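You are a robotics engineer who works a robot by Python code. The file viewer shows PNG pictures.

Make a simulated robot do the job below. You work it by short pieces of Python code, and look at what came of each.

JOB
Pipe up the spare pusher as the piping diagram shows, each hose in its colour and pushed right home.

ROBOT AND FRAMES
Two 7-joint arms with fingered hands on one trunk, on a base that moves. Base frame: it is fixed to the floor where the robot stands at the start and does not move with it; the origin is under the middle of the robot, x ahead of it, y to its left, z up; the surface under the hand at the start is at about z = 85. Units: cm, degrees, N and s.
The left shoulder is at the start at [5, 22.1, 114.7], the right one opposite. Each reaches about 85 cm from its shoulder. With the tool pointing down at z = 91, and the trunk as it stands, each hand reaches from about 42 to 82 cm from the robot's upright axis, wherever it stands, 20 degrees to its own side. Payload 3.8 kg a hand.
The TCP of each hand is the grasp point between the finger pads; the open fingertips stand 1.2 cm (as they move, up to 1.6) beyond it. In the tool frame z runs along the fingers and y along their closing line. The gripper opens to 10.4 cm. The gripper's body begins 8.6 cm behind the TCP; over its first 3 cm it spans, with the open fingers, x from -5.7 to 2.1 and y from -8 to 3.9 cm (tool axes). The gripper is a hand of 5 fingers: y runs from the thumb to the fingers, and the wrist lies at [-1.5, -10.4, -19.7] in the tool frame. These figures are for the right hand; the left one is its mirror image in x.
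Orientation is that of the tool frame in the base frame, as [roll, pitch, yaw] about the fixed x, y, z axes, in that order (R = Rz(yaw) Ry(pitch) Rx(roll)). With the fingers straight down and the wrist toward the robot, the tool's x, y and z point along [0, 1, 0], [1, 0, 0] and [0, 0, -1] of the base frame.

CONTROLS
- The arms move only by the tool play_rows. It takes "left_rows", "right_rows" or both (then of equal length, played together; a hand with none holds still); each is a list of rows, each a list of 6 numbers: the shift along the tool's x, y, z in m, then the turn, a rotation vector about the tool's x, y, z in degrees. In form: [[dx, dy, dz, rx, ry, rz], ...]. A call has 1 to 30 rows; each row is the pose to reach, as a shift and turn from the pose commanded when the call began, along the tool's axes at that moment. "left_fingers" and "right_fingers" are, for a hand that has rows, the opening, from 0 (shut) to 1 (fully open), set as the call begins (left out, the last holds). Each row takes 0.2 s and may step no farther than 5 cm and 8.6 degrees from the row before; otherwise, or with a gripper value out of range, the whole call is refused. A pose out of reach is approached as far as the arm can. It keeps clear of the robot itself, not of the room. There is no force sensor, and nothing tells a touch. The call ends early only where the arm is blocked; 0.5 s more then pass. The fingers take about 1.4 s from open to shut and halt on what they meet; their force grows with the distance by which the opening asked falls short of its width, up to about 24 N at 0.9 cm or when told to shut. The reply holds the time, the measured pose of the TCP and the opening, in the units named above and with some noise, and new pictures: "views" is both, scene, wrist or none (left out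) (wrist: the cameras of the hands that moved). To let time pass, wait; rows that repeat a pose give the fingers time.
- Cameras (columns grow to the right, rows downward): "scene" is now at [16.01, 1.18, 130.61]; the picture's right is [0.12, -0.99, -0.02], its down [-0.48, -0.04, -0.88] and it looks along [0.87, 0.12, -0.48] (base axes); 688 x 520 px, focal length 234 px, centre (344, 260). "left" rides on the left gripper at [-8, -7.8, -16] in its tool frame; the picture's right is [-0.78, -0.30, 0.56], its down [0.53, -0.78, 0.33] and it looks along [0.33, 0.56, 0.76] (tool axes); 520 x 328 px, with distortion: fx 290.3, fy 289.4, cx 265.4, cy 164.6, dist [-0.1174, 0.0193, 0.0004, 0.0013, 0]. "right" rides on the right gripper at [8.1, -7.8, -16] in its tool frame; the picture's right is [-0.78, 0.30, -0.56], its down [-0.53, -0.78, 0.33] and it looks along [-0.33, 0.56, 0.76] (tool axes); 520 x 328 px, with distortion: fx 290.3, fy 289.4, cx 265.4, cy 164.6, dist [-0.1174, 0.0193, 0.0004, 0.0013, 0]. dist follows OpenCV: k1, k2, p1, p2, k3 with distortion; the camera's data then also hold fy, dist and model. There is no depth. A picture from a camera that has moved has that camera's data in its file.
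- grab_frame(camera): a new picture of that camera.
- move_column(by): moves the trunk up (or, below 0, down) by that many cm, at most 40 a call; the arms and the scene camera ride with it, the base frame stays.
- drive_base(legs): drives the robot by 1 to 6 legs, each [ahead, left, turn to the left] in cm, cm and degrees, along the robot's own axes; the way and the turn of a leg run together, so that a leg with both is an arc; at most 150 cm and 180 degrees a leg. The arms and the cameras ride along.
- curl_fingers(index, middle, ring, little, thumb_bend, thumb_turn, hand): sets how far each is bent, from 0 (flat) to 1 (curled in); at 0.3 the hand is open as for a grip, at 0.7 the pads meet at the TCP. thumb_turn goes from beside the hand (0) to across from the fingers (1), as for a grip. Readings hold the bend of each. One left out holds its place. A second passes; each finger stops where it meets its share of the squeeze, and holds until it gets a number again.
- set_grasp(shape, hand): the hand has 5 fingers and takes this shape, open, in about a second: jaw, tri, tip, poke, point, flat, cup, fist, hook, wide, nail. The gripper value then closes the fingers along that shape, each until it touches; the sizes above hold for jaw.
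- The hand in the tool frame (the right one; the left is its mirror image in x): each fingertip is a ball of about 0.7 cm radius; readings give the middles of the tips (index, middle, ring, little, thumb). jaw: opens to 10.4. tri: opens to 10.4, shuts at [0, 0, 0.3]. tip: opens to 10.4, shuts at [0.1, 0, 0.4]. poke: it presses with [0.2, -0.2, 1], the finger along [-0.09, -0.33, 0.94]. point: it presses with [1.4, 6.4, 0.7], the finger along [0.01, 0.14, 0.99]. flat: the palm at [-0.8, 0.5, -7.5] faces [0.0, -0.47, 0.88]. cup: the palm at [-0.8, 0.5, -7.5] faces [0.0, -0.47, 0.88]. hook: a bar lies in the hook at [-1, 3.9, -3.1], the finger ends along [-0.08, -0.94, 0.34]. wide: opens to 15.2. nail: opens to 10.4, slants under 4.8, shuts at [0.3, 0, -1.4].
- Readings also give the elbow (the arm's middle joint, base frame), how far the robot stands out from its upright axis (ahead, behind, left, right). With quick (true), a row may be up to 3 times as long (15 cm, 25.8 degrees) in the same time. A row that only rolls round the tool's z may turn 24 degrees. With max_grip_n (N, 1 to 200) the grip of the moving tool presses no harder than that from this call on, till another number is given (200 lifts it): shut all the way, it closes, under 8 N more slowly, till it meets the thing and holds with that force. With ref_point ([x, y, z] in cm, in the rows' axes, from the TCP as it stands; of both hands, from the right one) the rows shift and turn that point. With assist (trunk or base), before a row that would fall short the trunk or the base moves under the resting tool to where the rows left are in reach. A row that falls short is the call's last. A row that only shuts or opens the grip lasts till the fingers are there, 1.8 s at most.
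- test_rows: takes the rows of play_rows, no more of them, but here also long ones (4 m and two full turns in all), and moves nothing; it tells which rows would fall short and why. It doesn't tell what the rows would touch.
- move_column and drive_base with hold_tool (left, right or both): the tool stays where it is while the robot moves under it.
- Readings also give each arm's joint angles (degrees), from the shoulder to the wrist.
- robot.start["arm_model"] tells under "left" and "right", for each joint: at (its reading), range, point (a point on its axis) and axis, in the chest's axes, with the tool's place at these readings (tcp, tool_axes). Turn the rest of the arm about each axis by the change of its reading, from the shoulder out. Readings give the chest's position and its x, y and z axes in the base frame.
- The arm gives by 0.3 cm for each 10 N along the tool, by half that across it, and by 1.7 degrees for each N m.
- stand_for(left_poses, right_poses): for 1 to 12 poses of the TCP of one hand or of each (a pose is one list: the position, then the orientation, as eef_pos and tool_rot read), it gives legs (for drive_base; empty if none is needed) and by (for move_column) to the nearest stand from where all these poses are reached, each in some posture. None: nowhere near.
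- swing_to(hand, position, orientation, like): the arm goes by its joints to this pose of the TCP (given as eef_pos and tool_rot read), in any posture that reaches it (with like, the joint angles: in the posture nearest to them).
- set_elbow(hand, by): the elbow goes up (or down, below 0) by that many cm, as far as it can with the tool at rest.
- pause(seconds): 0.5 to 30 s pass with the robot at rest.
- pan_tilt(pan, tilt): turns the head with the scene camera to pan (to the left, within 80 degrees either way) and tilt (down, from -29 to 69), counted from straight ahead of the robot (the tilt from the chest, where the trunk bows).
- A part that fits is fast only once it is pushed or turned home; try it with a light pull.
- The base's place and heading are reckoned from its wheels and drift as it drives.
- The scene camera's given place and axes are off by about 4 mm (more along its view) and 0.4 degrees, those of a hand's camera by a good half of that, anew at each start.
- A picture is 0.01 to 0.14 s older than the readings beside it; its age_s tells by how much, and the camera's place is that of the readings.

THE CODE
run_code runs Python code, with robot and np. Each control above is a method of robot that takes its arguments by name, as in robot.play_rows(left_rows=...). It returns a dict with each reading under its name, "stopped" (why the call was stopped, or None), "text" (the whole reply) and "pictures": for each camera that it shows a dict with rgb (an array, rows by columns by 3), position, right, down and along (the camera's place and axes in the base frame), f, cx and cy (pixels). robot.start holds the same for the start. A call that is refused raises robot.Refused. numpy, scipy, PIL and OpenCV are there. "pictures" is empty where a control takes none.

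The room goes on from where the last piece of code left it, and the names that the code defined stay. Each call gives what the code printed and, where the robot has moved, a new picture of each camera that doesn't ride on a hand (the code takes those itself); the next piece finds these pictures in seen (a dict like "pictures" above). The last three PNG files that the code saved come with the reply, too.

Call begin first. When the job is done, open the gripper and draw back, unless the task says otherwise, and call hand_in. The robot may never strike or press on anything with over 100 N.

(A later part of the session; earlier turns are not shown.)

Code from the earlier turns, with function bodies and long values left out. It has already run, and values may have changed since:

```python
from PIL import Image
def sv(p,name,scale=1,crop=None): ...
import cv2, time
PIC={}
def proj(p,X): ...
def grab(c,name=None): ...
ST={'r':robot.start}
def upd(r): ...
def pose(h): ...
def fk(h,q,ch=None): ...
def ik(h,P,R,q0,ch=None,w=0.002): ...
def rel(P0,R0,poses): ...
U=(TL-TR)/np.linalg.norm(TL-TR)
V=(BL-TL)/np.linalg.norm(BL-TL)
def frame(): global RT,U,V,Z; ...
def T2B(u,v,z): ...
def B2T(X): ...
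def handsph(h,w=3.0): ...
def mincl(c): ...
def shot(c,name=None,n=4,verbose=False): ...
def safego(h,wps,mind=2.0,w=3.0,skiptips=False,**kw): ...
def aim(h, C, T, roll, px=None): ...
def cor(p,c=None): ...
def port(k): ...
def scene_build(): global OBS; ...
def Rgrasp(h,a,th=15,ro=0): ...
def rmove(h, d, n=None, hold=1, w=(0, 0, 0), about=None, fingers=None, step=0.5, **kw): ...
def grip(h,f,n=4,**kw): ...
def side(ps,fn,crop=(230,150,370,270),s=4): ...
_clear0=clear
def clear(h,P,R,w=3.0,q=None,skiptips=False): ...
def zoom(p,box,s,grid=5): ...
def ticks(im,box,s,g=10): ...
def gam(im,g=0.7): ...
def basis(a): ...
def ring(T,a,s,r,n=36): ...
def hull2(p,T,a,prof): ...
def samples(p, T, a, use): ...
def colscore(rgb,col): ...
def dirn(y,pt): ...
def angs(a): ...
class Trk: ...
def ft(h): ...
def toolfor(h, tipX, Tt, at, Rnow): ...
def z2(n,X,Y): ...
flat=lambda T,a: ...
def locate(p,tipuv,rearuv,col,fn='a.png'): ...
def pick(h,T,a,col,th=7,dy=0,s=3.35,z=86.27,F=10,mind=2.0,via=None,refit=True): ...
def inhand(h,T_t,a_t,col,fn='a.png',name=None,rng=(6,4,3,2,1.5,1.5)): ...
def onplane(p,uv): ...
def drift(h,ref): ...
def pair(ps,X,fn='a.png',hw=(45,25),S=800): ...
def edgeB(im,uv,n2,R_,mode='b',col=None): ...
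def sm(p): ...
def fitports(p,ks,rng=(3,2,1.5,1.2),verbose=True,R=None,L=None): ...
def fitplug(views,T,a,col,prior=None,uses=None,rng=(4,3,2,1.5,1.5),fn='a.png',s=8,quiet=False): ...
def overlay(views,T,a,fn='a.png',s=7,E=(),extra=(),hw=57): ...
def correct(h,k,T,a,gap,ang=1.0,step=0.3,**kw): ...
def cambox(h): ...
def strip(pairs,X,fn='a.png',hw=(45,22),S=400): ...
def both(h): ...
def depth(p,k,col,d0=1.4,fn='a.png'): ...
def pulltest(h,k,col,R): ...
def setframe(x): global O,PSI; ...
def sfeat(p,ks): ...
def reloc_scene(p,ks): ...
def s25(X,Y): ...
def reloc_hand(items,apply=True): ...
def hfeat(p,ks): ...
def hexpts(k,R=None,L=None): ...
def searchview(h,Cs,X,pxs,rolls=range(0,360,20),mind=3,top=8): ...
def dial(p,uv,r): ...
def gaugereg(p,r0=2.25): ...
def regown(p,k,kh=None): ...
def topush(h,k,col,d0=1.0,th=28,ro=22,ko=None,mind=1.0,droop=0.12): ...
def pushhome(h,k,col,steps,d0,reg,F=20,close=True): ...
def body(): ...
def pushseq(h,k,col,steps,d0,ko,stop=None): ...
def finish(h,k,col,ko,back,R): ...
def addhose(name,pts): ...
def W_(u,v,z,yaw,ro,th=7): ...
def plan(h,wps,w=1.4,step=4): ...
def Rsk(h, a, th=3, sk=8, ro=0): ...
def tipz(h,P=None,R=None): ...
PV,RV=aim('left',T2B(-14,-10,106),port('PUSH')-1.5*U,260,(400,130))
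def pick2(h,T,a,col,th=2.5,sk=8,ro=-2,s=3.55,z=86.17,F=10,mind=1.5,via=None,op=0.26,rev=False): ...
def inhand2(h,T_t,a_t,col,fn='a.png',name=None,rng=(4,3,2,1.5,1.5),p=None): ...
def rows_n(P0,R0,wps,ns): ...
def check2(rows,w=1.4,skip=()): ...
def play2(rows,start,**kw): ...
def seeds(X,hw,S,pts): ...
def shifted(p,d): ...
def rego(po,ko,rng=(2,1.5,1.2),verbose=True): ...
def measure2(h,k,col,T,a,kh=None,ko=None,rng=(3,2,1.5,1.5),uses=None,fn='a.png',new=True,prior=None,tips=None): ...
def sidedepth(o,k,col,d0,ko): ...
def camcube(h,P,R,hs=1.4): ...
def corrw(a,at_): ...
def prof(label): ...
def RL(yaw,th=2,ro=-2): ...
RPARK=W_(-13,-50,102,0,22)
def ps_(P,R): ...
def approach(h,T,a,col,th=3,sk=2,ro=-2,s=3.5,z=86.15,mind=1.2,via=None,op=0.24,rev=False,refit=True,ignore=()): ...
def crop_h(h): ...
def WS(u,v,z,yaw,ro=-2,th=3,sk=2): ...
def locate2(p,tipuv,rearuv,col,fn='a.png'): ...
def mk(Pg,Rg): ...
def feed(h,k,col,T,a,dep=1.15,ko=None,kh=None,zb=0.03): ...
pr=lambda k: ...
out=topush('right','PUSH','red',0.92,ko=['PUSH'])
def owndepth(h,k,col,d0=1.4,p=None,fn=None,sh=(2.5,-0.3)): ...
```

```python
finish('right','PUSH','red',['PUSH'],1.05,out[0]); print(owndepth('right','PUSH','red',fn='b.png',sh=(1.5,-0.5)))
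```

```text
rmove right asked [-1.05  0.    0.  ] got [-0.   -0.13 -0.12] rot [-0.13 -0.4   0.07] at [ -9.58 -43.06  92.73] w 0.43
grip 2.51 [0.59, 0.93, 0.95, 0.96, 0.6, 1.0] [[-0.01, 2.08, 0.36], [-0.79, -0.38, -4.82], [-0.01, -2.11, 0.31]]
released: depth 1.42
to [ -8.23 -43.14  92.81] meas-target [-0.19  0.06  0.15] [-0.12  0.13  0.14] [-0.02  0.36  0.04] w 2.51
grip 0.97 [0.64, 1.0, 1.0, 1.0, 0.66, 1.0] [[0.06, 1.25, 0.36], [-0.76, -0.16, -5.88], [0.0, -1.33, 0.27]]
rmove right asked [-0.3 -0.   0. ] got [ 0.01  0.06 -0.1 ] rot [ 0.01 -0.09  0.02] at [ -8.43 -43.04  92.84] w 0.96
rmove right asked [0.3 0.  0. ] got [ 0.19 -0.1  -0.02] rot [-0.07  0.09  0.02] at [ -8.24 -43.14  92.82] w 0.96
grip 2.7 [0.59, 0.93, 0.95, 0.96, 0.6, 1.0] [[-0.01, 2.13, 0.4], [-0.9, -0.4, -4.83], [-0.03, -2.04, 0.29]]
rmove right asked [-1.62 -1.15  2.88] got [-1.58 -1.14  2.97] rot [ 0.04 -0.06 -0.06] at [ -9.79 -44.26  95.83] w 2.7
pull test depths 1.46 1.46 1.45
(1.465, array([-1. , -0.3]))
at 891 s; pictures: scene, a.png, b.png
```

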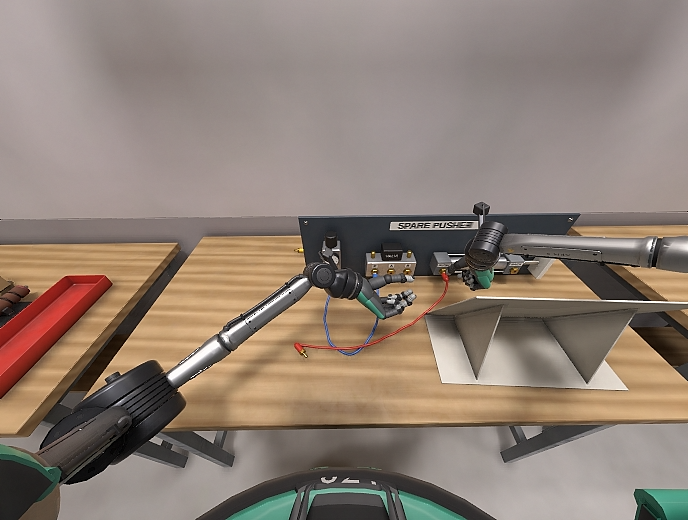

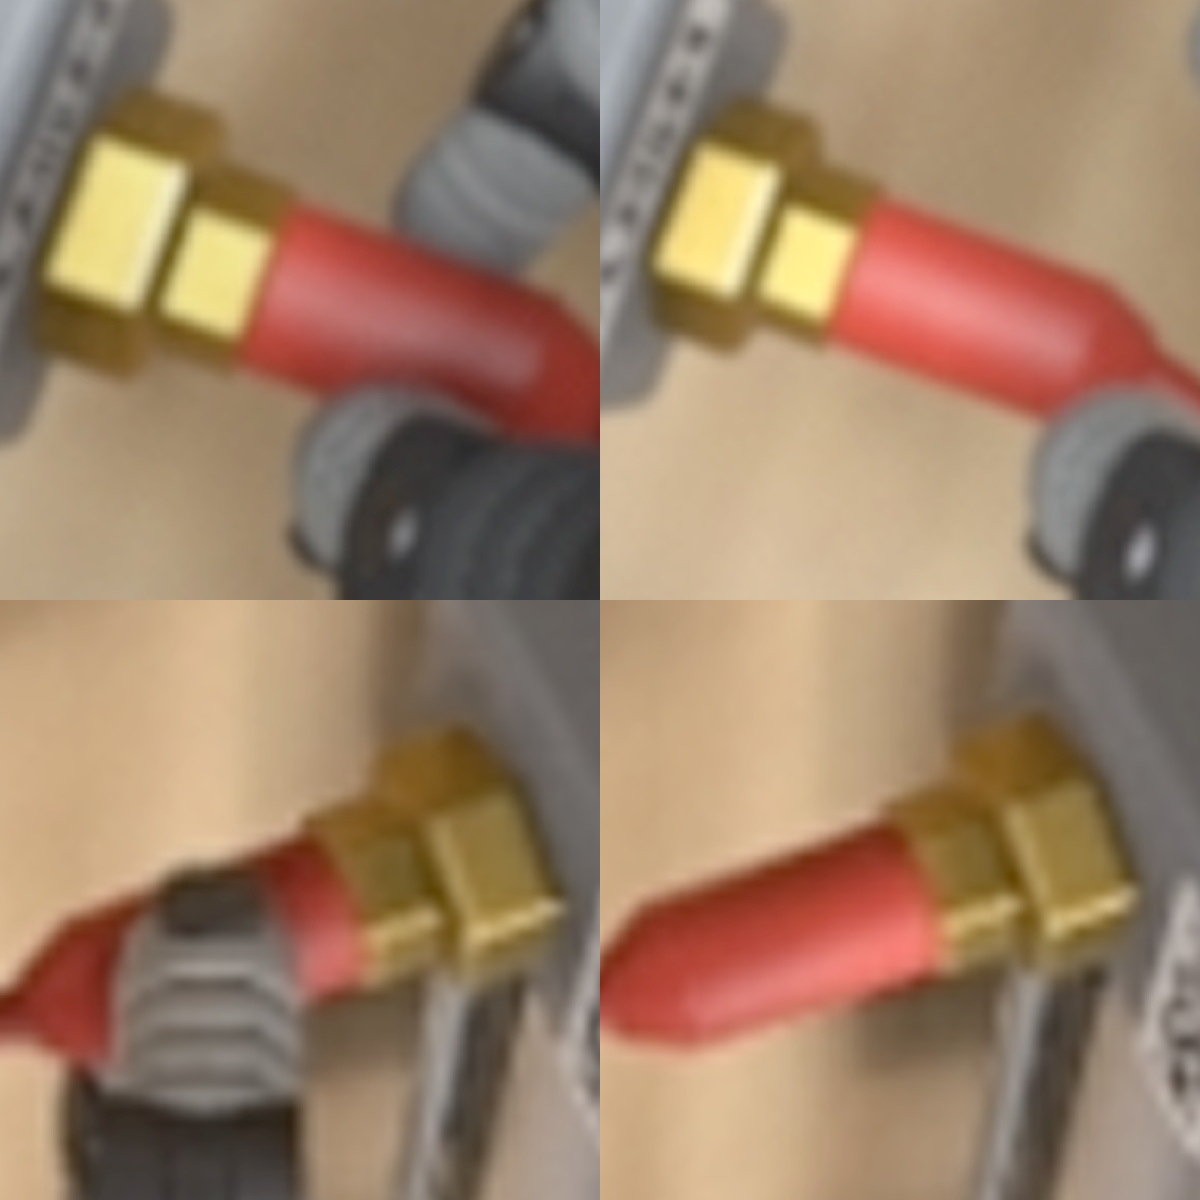

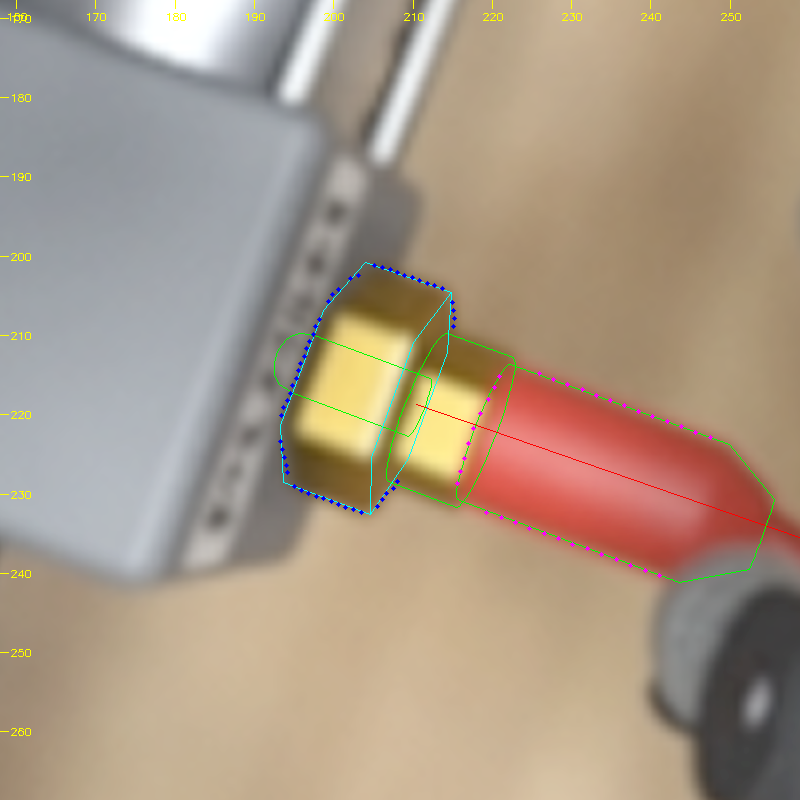

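```python
P,R=pose('right'); r=safego('right',[(P+[0,0,5],R),RPARK],1.5); assert r
upd(robot.set_grasp(shape='tri',hand='right')); grip('right',0.24,4)
wps=[(PV+[0,0,5]+V*12,RV),(T2B(-22,4,104),RL(-100)),(T2B(-27,2,94),RL(-150))]
plan('left',wps,step=12)
r=safego('left',wps,3,fingers=0.2); assert r
upd(robot.pause(seconds=0.5)); p=shot('left','g',1); sv(p,'a.png',2.5)
```

```text
path: worst clearance ('cyl', 3.4, 'h0', 0) ik err 0.01 q end [ 106.74   57.42 -118.5    85.91  -97.11   76.75  -58.44]
right pos [76.32, -48.56, 102.1] rot [-157.5, -6.4, 3.5] w 2.7 q [106.4, 58.0, -117.6, 86.1, -97.1, 77.0, -58.8] elb [43.34, -60.12, 131.7] t 893.1
grip 2.34 [0.61, 0.61, 0.95, 0.96, 0.61, 1.0] [[0.8, 1.89, 0.46], [-0.94, 1.85, 0.41], [0.05, -2.04, 0.33]]
[-20. -22. 104.] [ 35.  28. -46. 100.  82. -56. 145.] [-47.  21. 107.] 0.0 {}
[-20. -16. 106.] [ 33.  36. -40. 105.  90. -60. 143.] [-48.  25. 109.] 0.0 {}
[-20. -14. 106.] [ 37.  38. -41. 104.  90. -66. 132.] [-47.  26. 110.] 0.0 {}
[-20. -12. 106.] [ 41.  40. -43. 103.  88. -72. 122.] [-46.  27. 112.] 0.0 {}
[-21. -10. 106.] [ 45.  42. -44. 104.  85. -76. 113.] [-46.  27. 113.] 0.0 {}
[-21.  -8. 105.] [ 48.  44. -46. 105.  81. -80. 104.] [-45.  28. 114.] 0.0 {}
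[-21.  -6. 105.] [ 50.  46. -48. 107.  77. -82.  95.] [-45.  29. 116.] 0.0 {}
[-21.  -4. 105.] [ 52.  49. -50. 111.  72. -82.  86.] [-46.  30. 117.] 0.0 {}
[-21.  -2. 105.] [ 53.  52. -52. 115.  66. -82.  78.] [-46.  31. 118.] 0.0 {}
[-22.  -0. 104.] [ 53.  56. -54. 120.  60. -80.  70.] [-47.  32. 118.] 0.0 {}
[-22.   2. 104.] [ 53.  60. -55. 126.  53. -76.  62.] [-49.  34. 119.] 0.0 {}
[-22.   4. 104.] [ 51.  66. -57. 131.  45. -71.  55.] [-51.  35. 120.] 0.0 {}
[-23.   4. 102.] [ 48.  69. -59. 130.  49. -59.  42.] [-52.  36. 121.] 0.0 {}
[-25.   3.  99.] [ 47.  71. -61. 128.  56. -50.  26.] [-53.  36. 121.] 0.0 {}
[-26.   3.  97.] [ 46.  71. -64. 125.  66. -44.   7.] [-53.  36. 121.] 0.0 {}
[-27.   2.  94.] [ 44.  69. -65. 120.  77. -43. -14.] [-53.  36. 120.] 0.0 {}
path: worst clearance ('reg', 6.2, 'h22', 0) ik err 0.02 q end [ 44.73  68.95 -65.86 120.19  76.94 -42.62 -13.85]
left pos [56.93, 1.63, 94.06] rot [178.1, 2.1, 36.0] w 2.13 q [45.6, 69.0, -65.9, 120.3, 77.6, -43.2, -13.9] elb [27.56, 32.8, 119.55] t 904.9
at 905 s; pictures: scene, a.png
```

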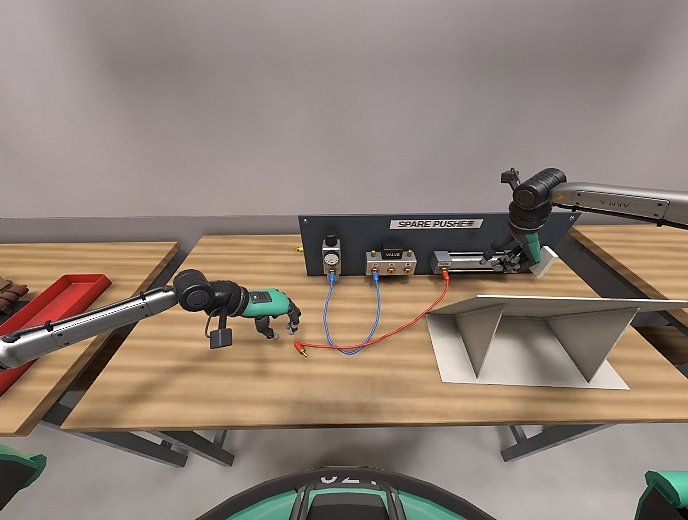

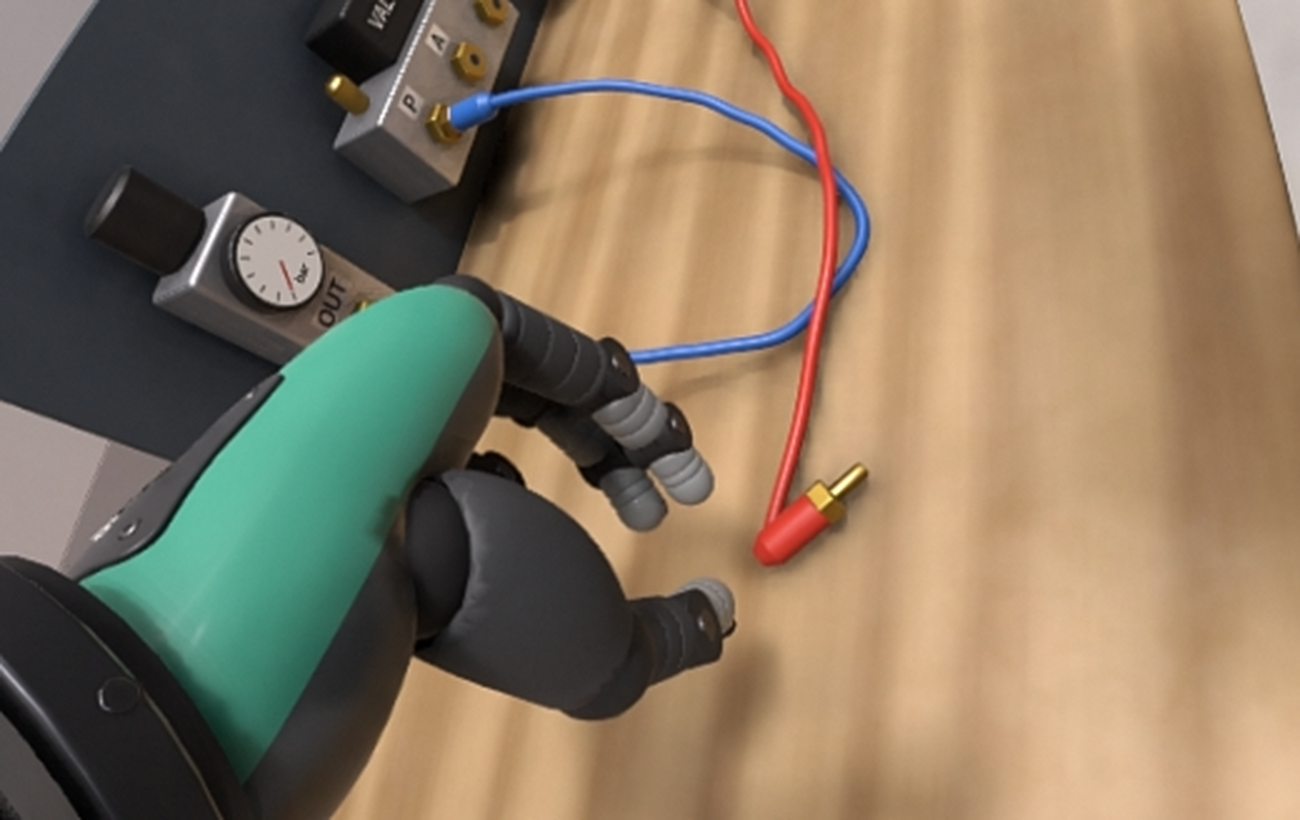

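```python
T,a=locate2(PIC['g'],(866/2.5,466/2.5),(758/2.5,558/2.5),'red')
J=T-5.1*a; y0=angs(a)[0]; print(B2T(J),y0)
upd(robot.set_grasp(shape='tip',hand='left')); grip('left',0.13,5)
def arc(y,rad=4.35,z=86.36):
    P=J+rad*dirn(y,0); P[2]=z; return P,Rgrasp('left',dirn(y,0),0,-2)
plan('left',[arc(y0,z=88)]+[arc(y) for y in np.linspace(y0,-255,5)],step=9)
r=safego('left',[arc(y0,z=88.5)],1.5,step=2,skiptips=True); assert r
tl=Trk('left'); tl.to(*arc(y0,z=87.6)); a0=shot('left',n=1); sv(a0,'b.png',5,(200,130,380,290))
```

```text
seed [-28.86  -2.85  85.92] (np.float64(-137.8570405261794), np.float64(0.0)) 5.131042045398088
plug tip [-28.79  -2.89  85.92] yaw,pitch [-136.9    -0.06] n [61] sd [0.03 0.03 0.06 0.57 0.57]
[-25.07   0.6   85.93] -136.90154524771688
grip 1.07 [0.64, 0.93, 0.95, 0.96, 0.66, 1.0] [[-0.14, 1.25, 0.35], [0.93, -0.45, -4.69], [-0.01, -1.51, 0.33]]
[-28.  -2.  88.] [ 31.  59. -63. 122.  40. -44.  18.] [-53.  33. 114.] 0.0 {'blue': (4.3, 'h0'), 'table': (1.7, 'h0')}
[-28.  -2.  86.] [ 30.  58. -64. 119.  39. -42.  18.] [-53.  33. 113.] 0.0 {'blue': (3.4, 'h3'), 'table': (0.1, 'h0')}
[-29.  -1.  86.] [ 35.  60. -66. 116.  60. -39. -10.] [-53.  34. 115.] 0.0 {'blue': (4.3, 'h4'), 'table': (0.1, 'h0')}
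[-29.  -0.  86.] [ 36.  60. -65. 112.  80. -43. -38.] [-52.  34. 115.] 0.0 {'table': (0.1, 'h0')}
[-29.   1.  86.] [ 38.  57. -63. 106.  92. -53. -60.] [-51.  33. 114.] 0.0 {'table': (0.1, 'h0')}
[-29.   2.  86.] [ 40.  54. -63.  99.  98. -64. -76.] [-50.  32. 114.] 0.0 {'table': (0.1, 'h0')}
[-29.   3.  86.] [ 44.  49. -64.  92. 100. -75. -90.] [-48.  30. 114.] 0.0 {'table': (0.1, 'h0')}
[-28.   4.  86.] [  48.   45.  -67.   85.  100.  -86. -103.] [-46.  28. 114.] 0.0 {'table': (0.1, 'h0')}
[-27.   4.  86.] [  52.   39.  -70.   79.   98.  -95. -115.] [-44.  26. 114.] 0.0 {'table': (0.1, 'h0')}
[-26.   5.  86.] [  56.   35.  -73.   73.   95. -102. -127.] [-42.  24. 114.] 0.0 {'table': (0.1, 'h0')}
path: worst clearance ('table', 3.8, 'h7', 2) ik err 0.03 q end [ 34.49  59.84 -66.12 122.25  40.67 -43.77  19.62]
left pos [55.82, -2.77, 88.54] rot [177.9, 0.1, 49.3] w 1.07 q [36.0, 60.5, -67.8, 122.5, 40.8, -43.0, 20.3] elb [28.09, 30.49, 115.08] t 910.5
to [-28.24  -2.37  87.6 ] meas-target [ 0.1   0.08 -0.19] [ 0.16 -0.02 -0.07] [ 0.46  0.01 -0.1 ] w 1.07
at 912 s; pictures: scene, a.png, b.png
```

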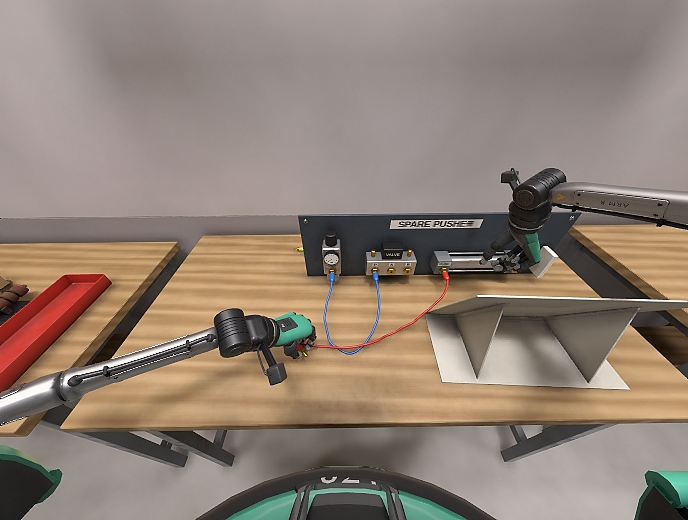

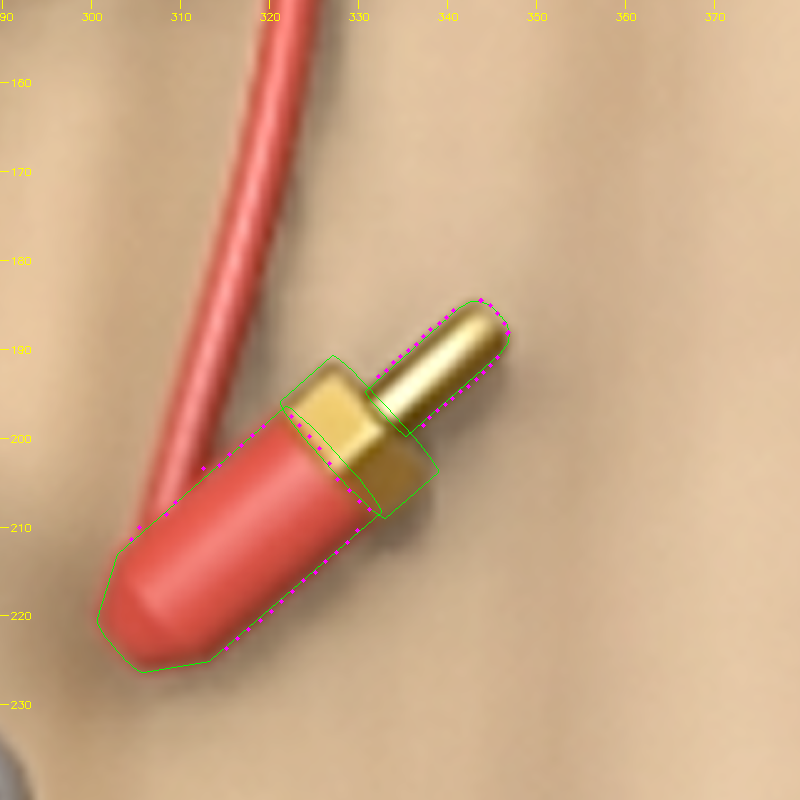

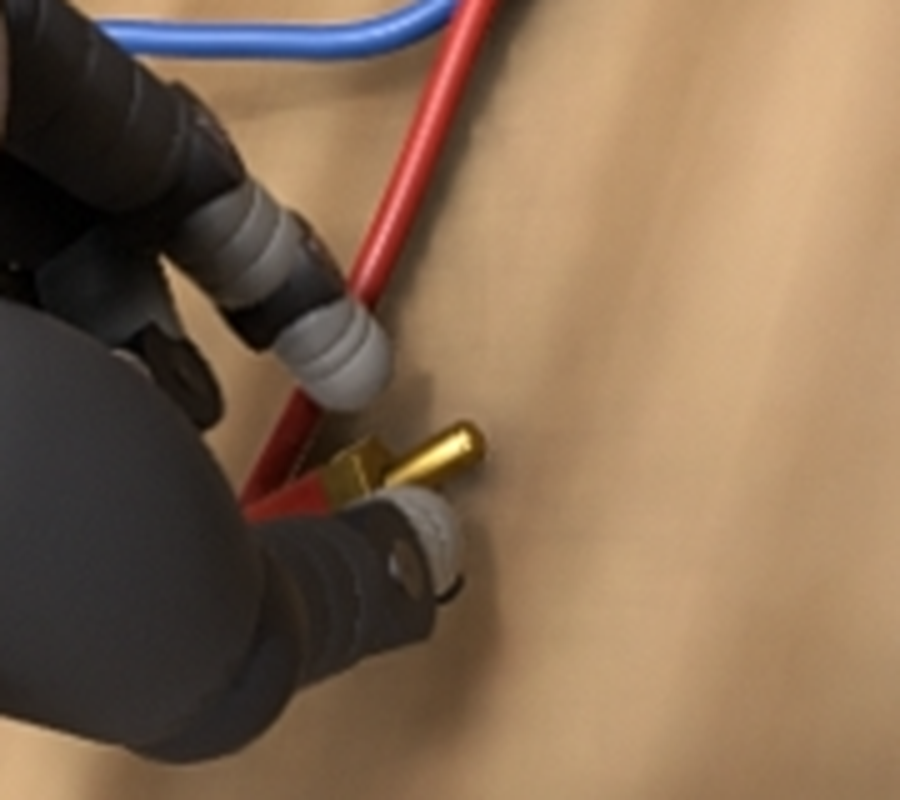

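```python
tl.to(*arc(y0,z=86.8)); tl.to(*arc(y0)); grip('left',0,7,max_grip_n=4); ps=[shot('left',n=1)]
def arcmove(ys):
    P0,R0=tl.est(); poses=[arc(y) for y in ys]; poses.append(poses[-1])
    r=upd(robot.play_rows(left_rows=rel(P0,R0,poses))); tl.P=tl.P+(poses[-1][0]-P0); tl.R=poses[-1][1]@R0.T@tl.R; tl.meas(); print(r['stopped'],r['left_gripper_width'])
arcmove(np.linspace(y0,-195,13)[1:]); ps.append(shot('left',n=1)); s0=dict(grab('scene'),cam='scene')
side(ps,'c.png',(150,60,430,320),2.8); sv(s0,'a.png',6,(240,300,380,390))
```

```text
to [-28.24  -2.37  86.8 ] meas-target [-0.1   0.14 -0.24] [-0.12  0.13 -0.06] [ 0.4  -0.08 -0.22] w 1.07
to [-28.24  -2.37  86.36] meas-target [ 0.08  0.12 -0.08] [-0.07 -0.01 -0.07] [-0.16  0.01  0.35] w 1.07
grip 0.21 [0.69, 0.98, 0.99, 1.0, 0.68, 1.0] [[-0.06, 0.69, 0.5], [0.83, -0.38, -5.56], [0.02, -0.83, 0.33]]
None 0.21
at 918 s; pictures: scene, c.png, a.png
```

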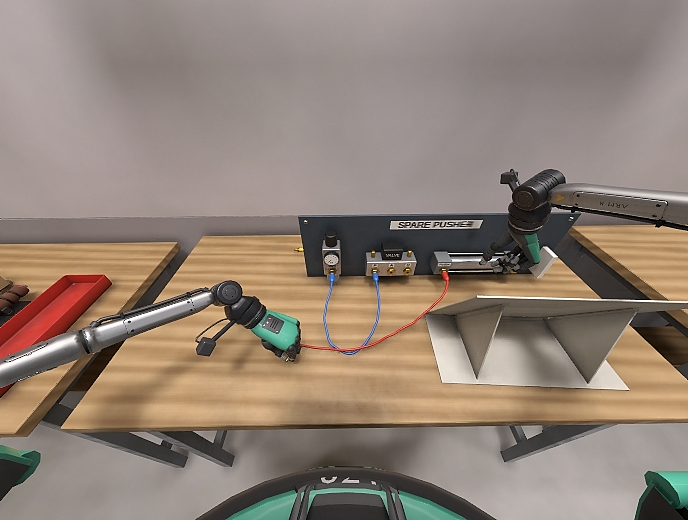

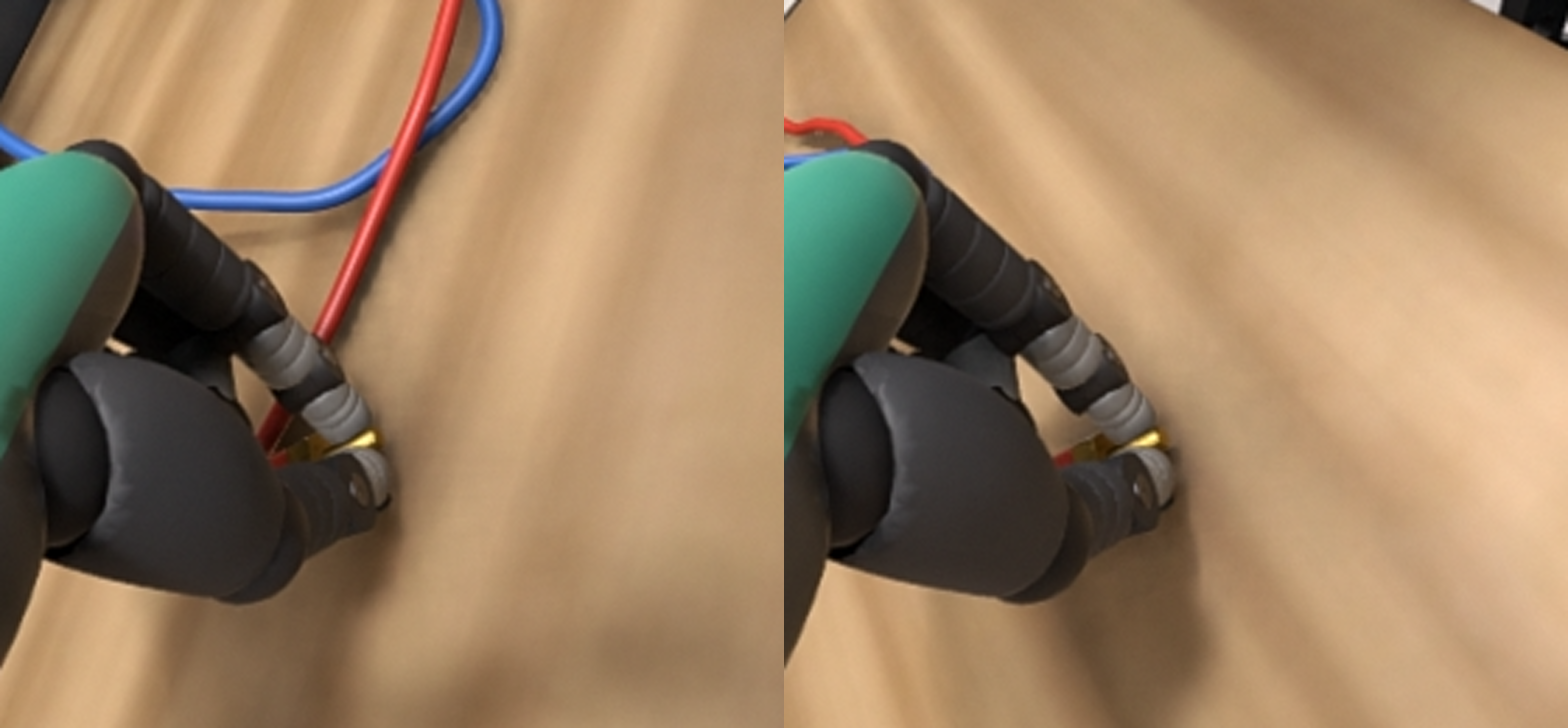

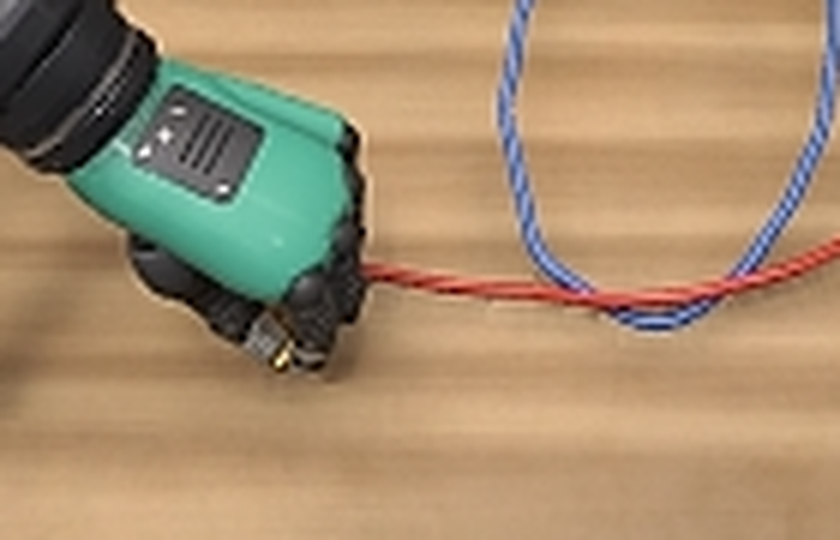

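```python
arcmove(np.linspace(-195,-268,16)[1:]); s0=dict(grab('scene'),cam='scene'); a0=shot('left',n=1)
grip('left',0.2,5); tl.by([0,0,5],step=1); a1=shot('left','g',n=1); s1=dict(grab('scene'),cam='scene')
side([a0,a1],'c.png',(150,60,430,320),2.8); side([s0,s1],'a.png',(240,300,380,390),5.5)
```

```text
None 0.0
grip 1.94 [0.61, 0.93, 0.95, 0.96, 0.61, 1.0] [[-0.01, 1.82, 0.53], [0.89, -0.36, -4.7], [-0.05, -1.95, 0.25]]
to [-25.21   4.96  91.35] meas-target [0.13 0.01 0.05] [-0.01 -0.02  0.02] [-0.33 -0.39  0.09] w 1.94
at 925 s; pictures: scene, c.png, a.png
```

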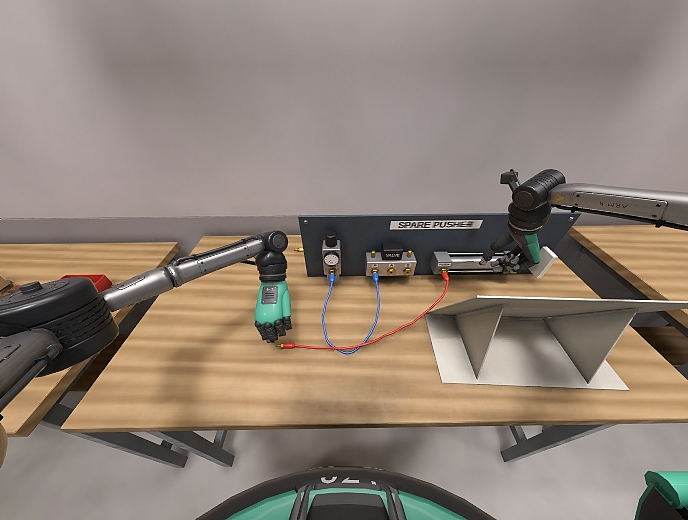

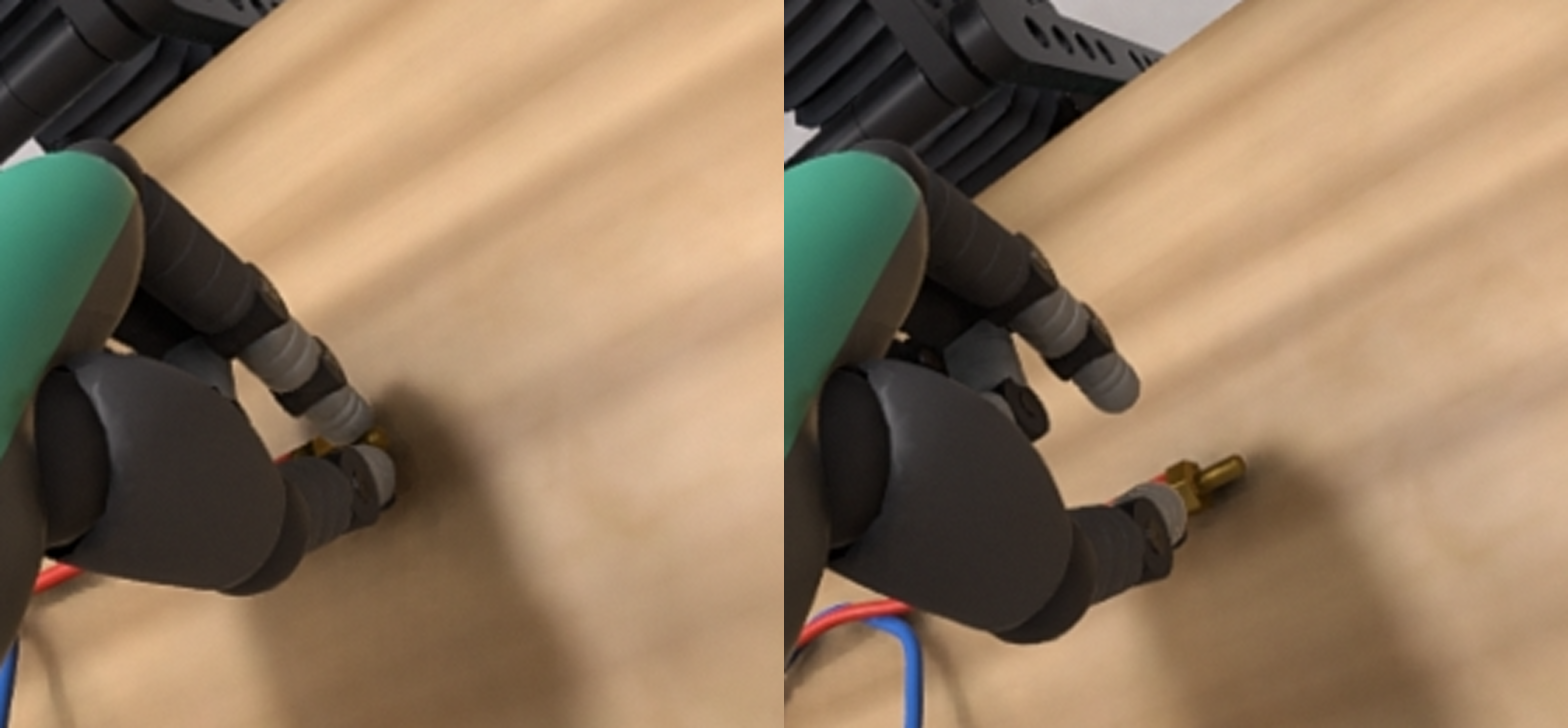

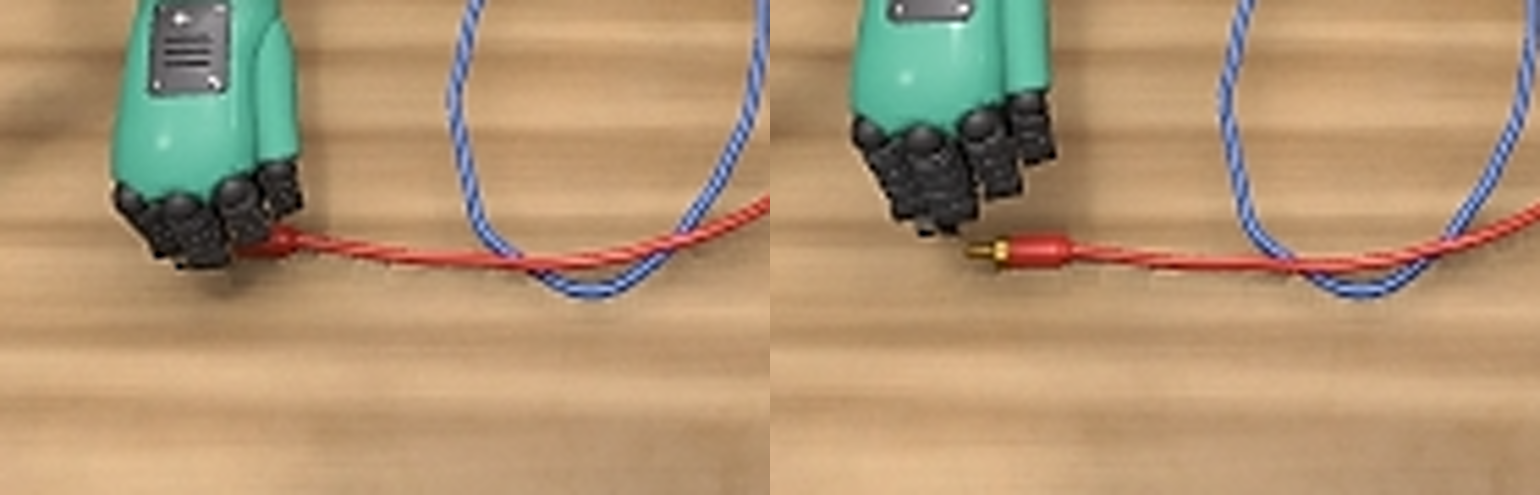

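```python
s=cor(dict(shot('scene',n=2),cam='scene'))
addhose('red',[(-6,-43,92.5),(-9.5,-43,92.4),(-13,-41.5,91.2),(-17,-36.5,89.2),(-21,-29,87),(-24.5,-21,86.5),(-26,-12,86.4),(-25.6,-2,85.7)])
im=cv2.resize(s['rgb'][260:370,270:470],None,fx=6,fy=6,interpolation=cv2.INTER_CUBIC)
for X in OBS['red'].data[:len(OBS['red'].data)//4:3]:
    c=(proj(s,T2B(*(X-[0,0,.5])))-[270,260])*6; cv2.circle(im,(int(c[0]),int(c[1])),2,(0,255,0),-1)
Image.fromarray(im).save('b.png')
Rf=Rsk('right',dirn(2,0),3,2,24); Tt0=np.array([3.55,-0.05,0.45]); PfA=port('A')-1.3*U+[0,0,0.2]-Rf@Tt0
qA,e,ea=ik('right',PfA,Rf,ST['r']['right_joint angles']); print(qA,clear('right',PfA,Rf,1.4,qA))
def armS(h,P,R,q,w=1.4):
    s_=handsph(h,w); _,_,pts=fk(h,q); t=np.linspace(0,1,9)[:-1,None]
    return np.r_[P+s_[:,:3]@R.T,pts[3]+(pts[5]-pts[3])*t],np.r_[s_[:,3],7.5,5.5,[4.0]*6]
def gap2(A,B): return round(float((np.linalg.norm(A[0][:,None]-B[0][None],axis=2)-A[1][:,None]-B[1][None]).min()),1)
SA=armS('right',PfA,Rf,qA)
for C in [(-14,6,106),(-14,3,107),(-13,1,107.5),(-13,-1,106)]:
    for roll in (250,260,280):
        P,R=aim('left',T2B(*C),port('A')-1.5*U,roll,(400,130)); q,e,ea=ik('left',P,R,[40,35,-50,100,85,-50,148]); c=_clear0('left',P,R,2,q,False)
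        print(C,roll,B2T(P),q.round(0),round(e+ea,1),mincl(c),gap2(armS('left',P,R,q,2),SA))
```

```text
[  93.98   25.79 -117.04   74.78  -93.05   72.36  -42.44] {'panel': (1.3, 'h22'), 'reg': (13.8, 'h22'), 'valve': (3.6, 'h5'), 'cyl': (8.6, 'h5'), 'stand': (6.1, 'h13'), 'blue': (2.8, 'h2'), 'red': (7.3, 'h12'), 'table': (5.9, 'h1'), 'wall': (23.3, 'h22'), 'arm': (18.5, '21-21')}
(-14, 6, 106) 250 [-19.31 -12.52 102.87] [ 32.  42. -44. 102. 100. -56. 142.] 0.0 ('blue', 8.5, 'h5') 11.2
(-14, 6, 106) 260 [-19.88 -12.03 101.4 ] [ 31.  43. -44. 102.  99. -55. 131.] 0.0 ('blue', 6.9, 'h5') 12.6
(-14, 6, 106) 280 [-20.21 -10.84  98.33] [ 28.  43. -44.  99.  97. -52. 108.] 0.0 ('blue', 3.8, 'h5') 14.2
(-14, 3, 107) 250 [-18.44 -15.73 103.79] [ 38.  38. -48. 102.  95. -56. 157.] 0.0 ('blue', 10.3, 'h5') 7.9
(-14, 3, 107) 260 [-19.22 -15.24 102.41] [ 36.  40. -48. 102.  93. -55. 147.] 0.0 ('blue', 8.8, 'h5') 9.2
(-14, 3, 107) 280 [-19.98 -13.97  99.45] [ 34.  42. -49. 101.  90. -51. 125.] 0.0 ('blue', 5.4, 'h5') 11.5
(-13, 1, 107.5) 250 [-17.53 -17.64 103.94] [ 42.  34. -50.  98.  93. -59. 163.] 0.0 ('reg', 9.0, 'h22') 5.9
(-13, 1, 107.5) 260 [-18.39 -17.11 102.63] [ 40.  36. -51.  99.  91. -58. 153.] 0.0 ('reg', 9.0, 'h22') 7.2
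(-13, 1, 107.5) 280 [-19.33 -15.76  99.76] [ 38.  38. -52.  99.  88. -54. 132.] 0.0 ('blue', 6.3, 'h5') 9.7
(-13, -1, 106) 250 [-17.3  -19.73 102.62] [ 42.  31. -52.  96.  90. -56. 162.] 0.0 ('reg', 7.2, 'h22') 4.6
(-13, -1, 106) 260 [-18.14 -19.23 101.29] [ 40.  33. -52.  97.  88. -55. 153.] 0.0 ('reg', 7.2, 'h22') 5.8
(-13, -1, 106) 280 [-19.06 -17.92  98.4 ] [ 37.  35. -54.  97.  85. -51. 132.] 0.0 ('blue', 5.3, 'h14') 8.1
at 925 s; pictures: b.png
```

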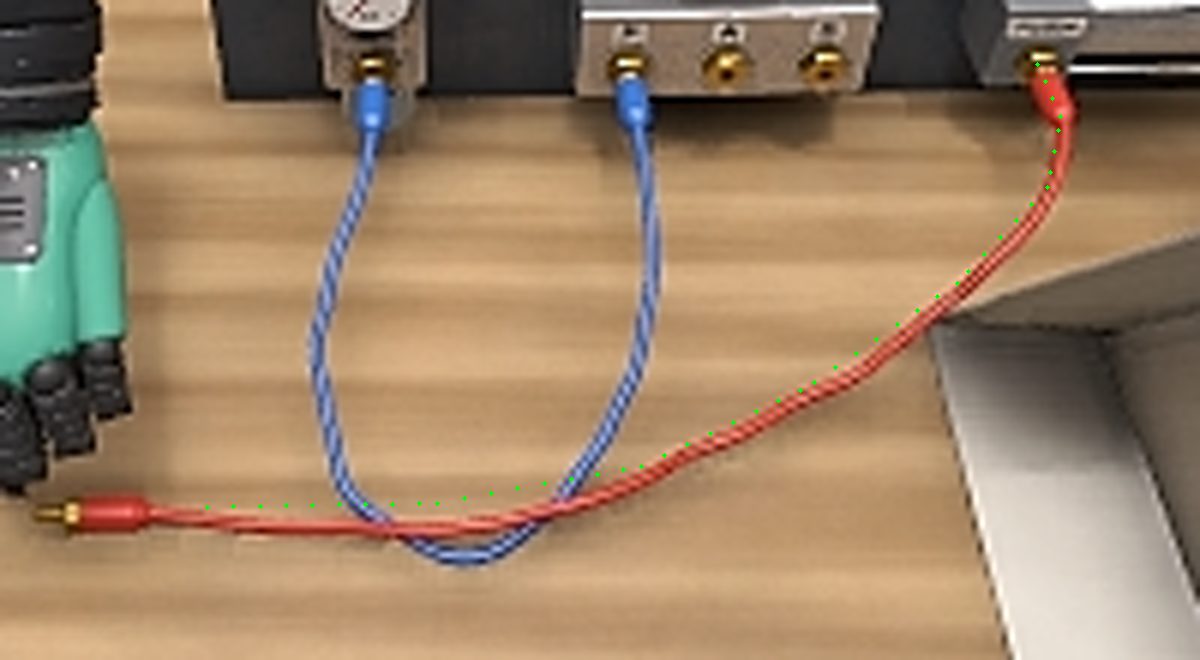

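```python
PVA,RV_A=aim('left',T2B(-14,3,107),port('A')-1.5*U,260,(400,130))
wps=[(T2B(-25,6,98),RL(110)),(T2B(-24,6,104),RL(-170)),(T2B(-22,5,106),RL(-100)),(PVA+[0,0,5]+V*12,RV_A),(PVA,RV_A)]
r=safego('left',wps,3); assert r
upd(robot.pause(seconds=0.5)); p=shot('left','go',1); sv(p,'b.png',2)
for k in ['A','B','PUSH']: q=fitports(cor(p),[k],rng=(5,3,2,1.5,1.2))
q=fitports(cor(p),['A','B'],rng=(5,3,2,1.5,1.2)); overlay([q],port('A')-1.0*U,U)
```

```text
path: worst clearance ('table', 7.3, 'h2', 0) ik err 0.02 q end [ 51.06  46.5  -67.5  102.24 104.75 -43.63 144.9 ]
left pos [66.19, -14.6, 102.63] rot [-87.1, -15.3, -159.3] w 1.94 q [52.1, 46.9, -68.4, 102.7, 105.1, -43.1, 145.3] elb [35.62, 26.46, 115.04] t 938.2
port offset px [-2.02  1.1 ] grow -0.03 n 49 mad 0.13
port offset px [-1.51  0.52] grow -0.23 n 34 mad 0.19
port offset px [-1.62  0.71] grow 0.16 n 22 mad 0.1
port offset px [-1.89  1.01] grow -0.02 n 79 mad 0.17
at 939 s; pictures: scene, b.png, a.png
```

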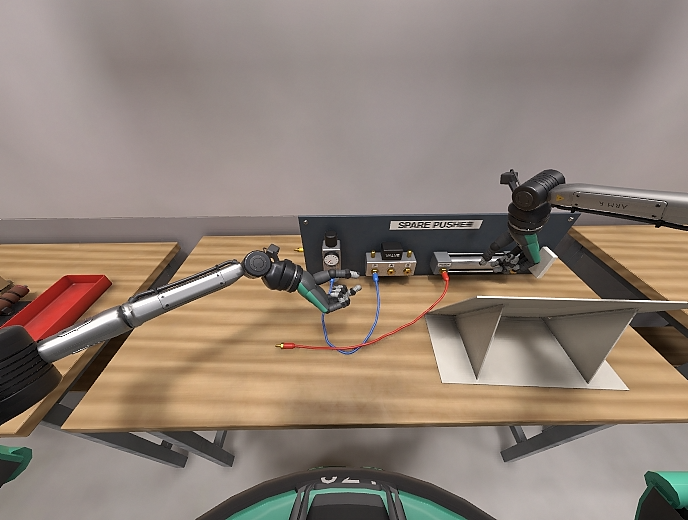

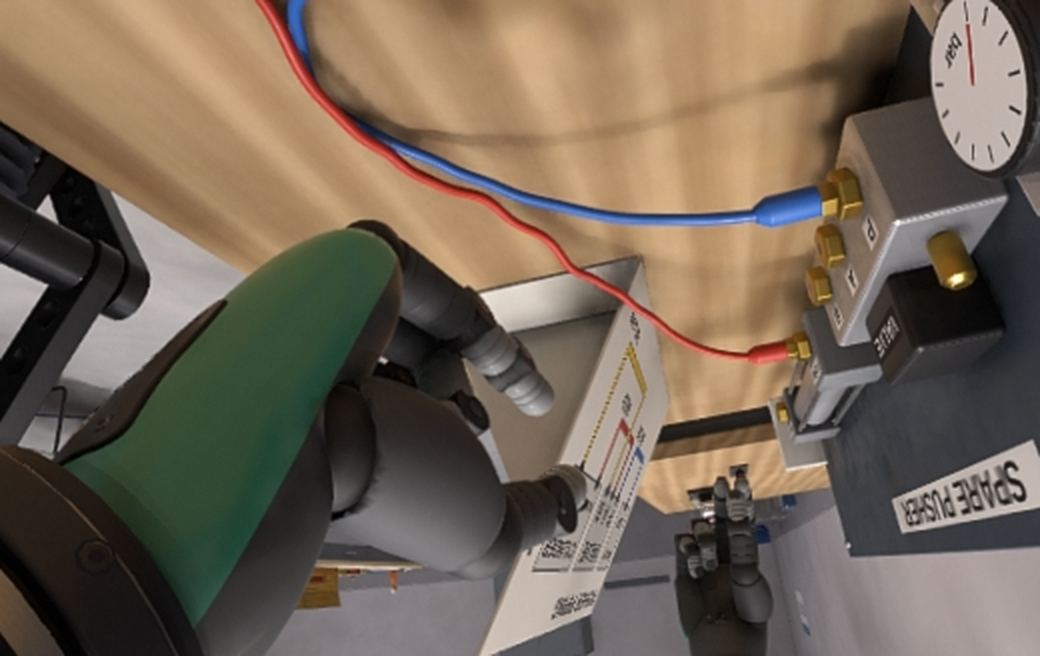

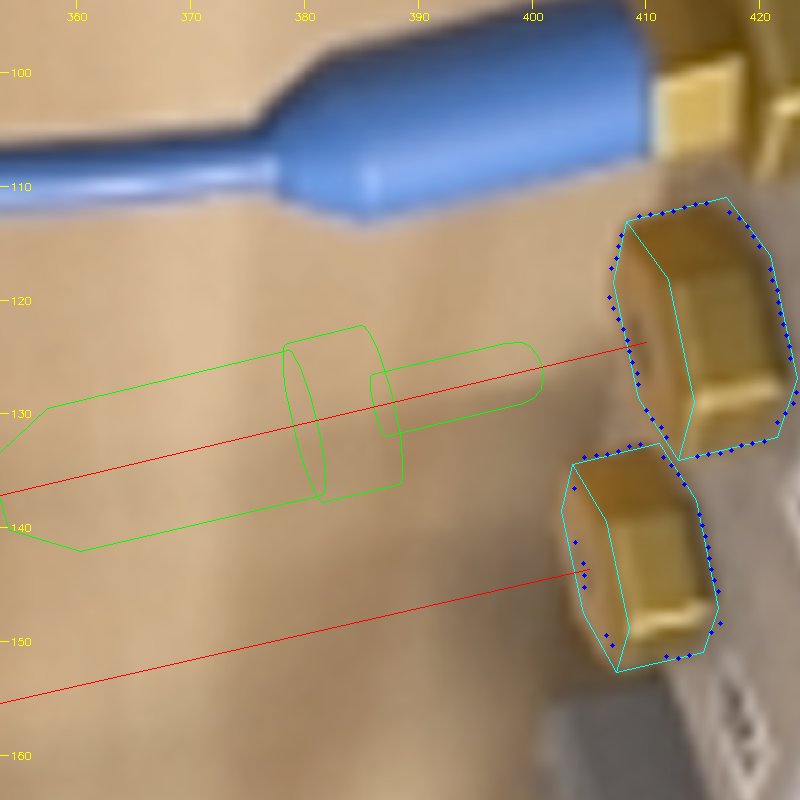

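```python
SH=np.array([-1.9,1.0])
LS=(PVA+[0,0,8]+V*44-4*U,RV_A)
plan('left',[(PVA+[0,0,5]+V*12,RV_A),LS],step=10)
r=safego('left',[(PVA+[0,0,5]+V*12,RV_A),LS],3); assert r
wps=[W_(-15,-30,103,0,18),W_(-21,-12,103,45,8,5),WS(-25.5,1,94,90)]
plan('right',wps+[WS(-25.5,2,86.2,92)],step=8)
r=safego('right',wps,2.5,fingers=0.24); assert r
upd(robot.pause(seconds=0.5)); p=shot('right','g',1); sv(p,'a.png',2.5)
```

```text
[-19.  -9. 105.] [ 51.  56. -64. 106. 113. -48. 139.] [-48.  32. 117.] 0.0 {}
[-19.  -3. 107.] [ 50.  64. -59. 106. 122. -53. 133.] [-51.  35. 119.] 0.0 {}
[-20.   5. 108.] [ 46.  74. -56. 104. 133. -60. 121.] [-54.  37. 122.] 0.0 {}
[-21.  13. 109.] [ 44.  82. -54.  98. 141. -68. 110.] [-57.  38. 125.] 0.0 {}
[-22.  21. 110.] [ 44.  86. -54.  87. 146. -78. 102.] [-58.  39. 126.] 0.0 {}
[-23.  29. 110.] [ 45.  85. -53.  73. 146. -91.  95.] [-58.  39. 126.] 0.0 {}
path: worst clearance ('blue', 9.0, 'h5', 0) ik err 0.01 q end [ 44.    85.11 -52.39  72.52 145.84 -91.34  95.08]
left pos [57.6, 28.81, 110.12] rot [-86.9, -16.0, -159.4] w 1.94 q [40.4, 84.1, -48.3, 71.7, 145.1, -91.9, 95.4] elb [22.13, 34.75, 125.42] t 942.3
[-14. -43. 102.] [ 109.   52. -120.   92.  -96.   79.  -48.] [-45. -56. 133.] 0.0 {}
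[-14. -37. 103.] [ 109.   44. -119.   95.  -95.   82.  -38.] [-43. -53. 134.] 0.0 {}
[-15. -30. 103.] [ 108.   35. -117.   95.  -93.   84.  -30.] [-40. -50. 134.] 0.0 {}
[-17. -26. 103.] [ 109.   30. -117.   99.  -96.   84.  -33.] [-39. -47. 135.] 0.0 {}
[-18. -21. 103.] [ 109.   25. -116.  101.  -98.   84.  -36.] [-38. -45. 135.] 0.0 {}
[-19. -17. 103.] [ 109.   19. -115.  102. -100.   83.  -40.] [-37. -42. 136.] 0.0 {}
[-21. -12. 103.] [ 109.   12. -114.  101. -102.   83.  -45.] [-36. -39. 136.] 0.0 {}
[-22.  -9. 101.] [ 108.    8. -116.  102. -108.   79.  -48.] [-36. -36. 135.] 0.0 {}
[-23.  -6.  99.] [ 106.    3. -118.  102. -115.   74.  -52.] [-36. -34. 134.] 0.0 {}
[-24.  -2.  96.] [ 104.   -2. -121.  100. -121.   70.  -56.] [-36. -31. 133.] 0.0 {}
[-26.   1.  94.] [ 102.   -7. -123.   98. -127.   65.  -60.] [-36. -29. 132.] 0.0 {}
[-26.   2.  86.] [  92.  -12. -130.   88. -135.   60.  -57.] [-36. -27. 126.] 0.0 {'red': (2.4, 'h1'), 'table': (-0.1, 'h1')}
path: worst clearance ('stand', 6.2, 'h13', 6) ik err 0.0 q end [ 102.09   -6.86 -123.29   97.81 -127.07   64.77  -59.75]
right pos [58.36, 0.96, 93.58] rot [177.8, -2.6, 98.4] w 2.34 q [92.6, -2.1, -116.8, 97.5, -134.4, 71.5, -65.8] elb [52.07, -31.98, 128.01] t 947.6
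at 948 s; pictures: scene, a.png
```

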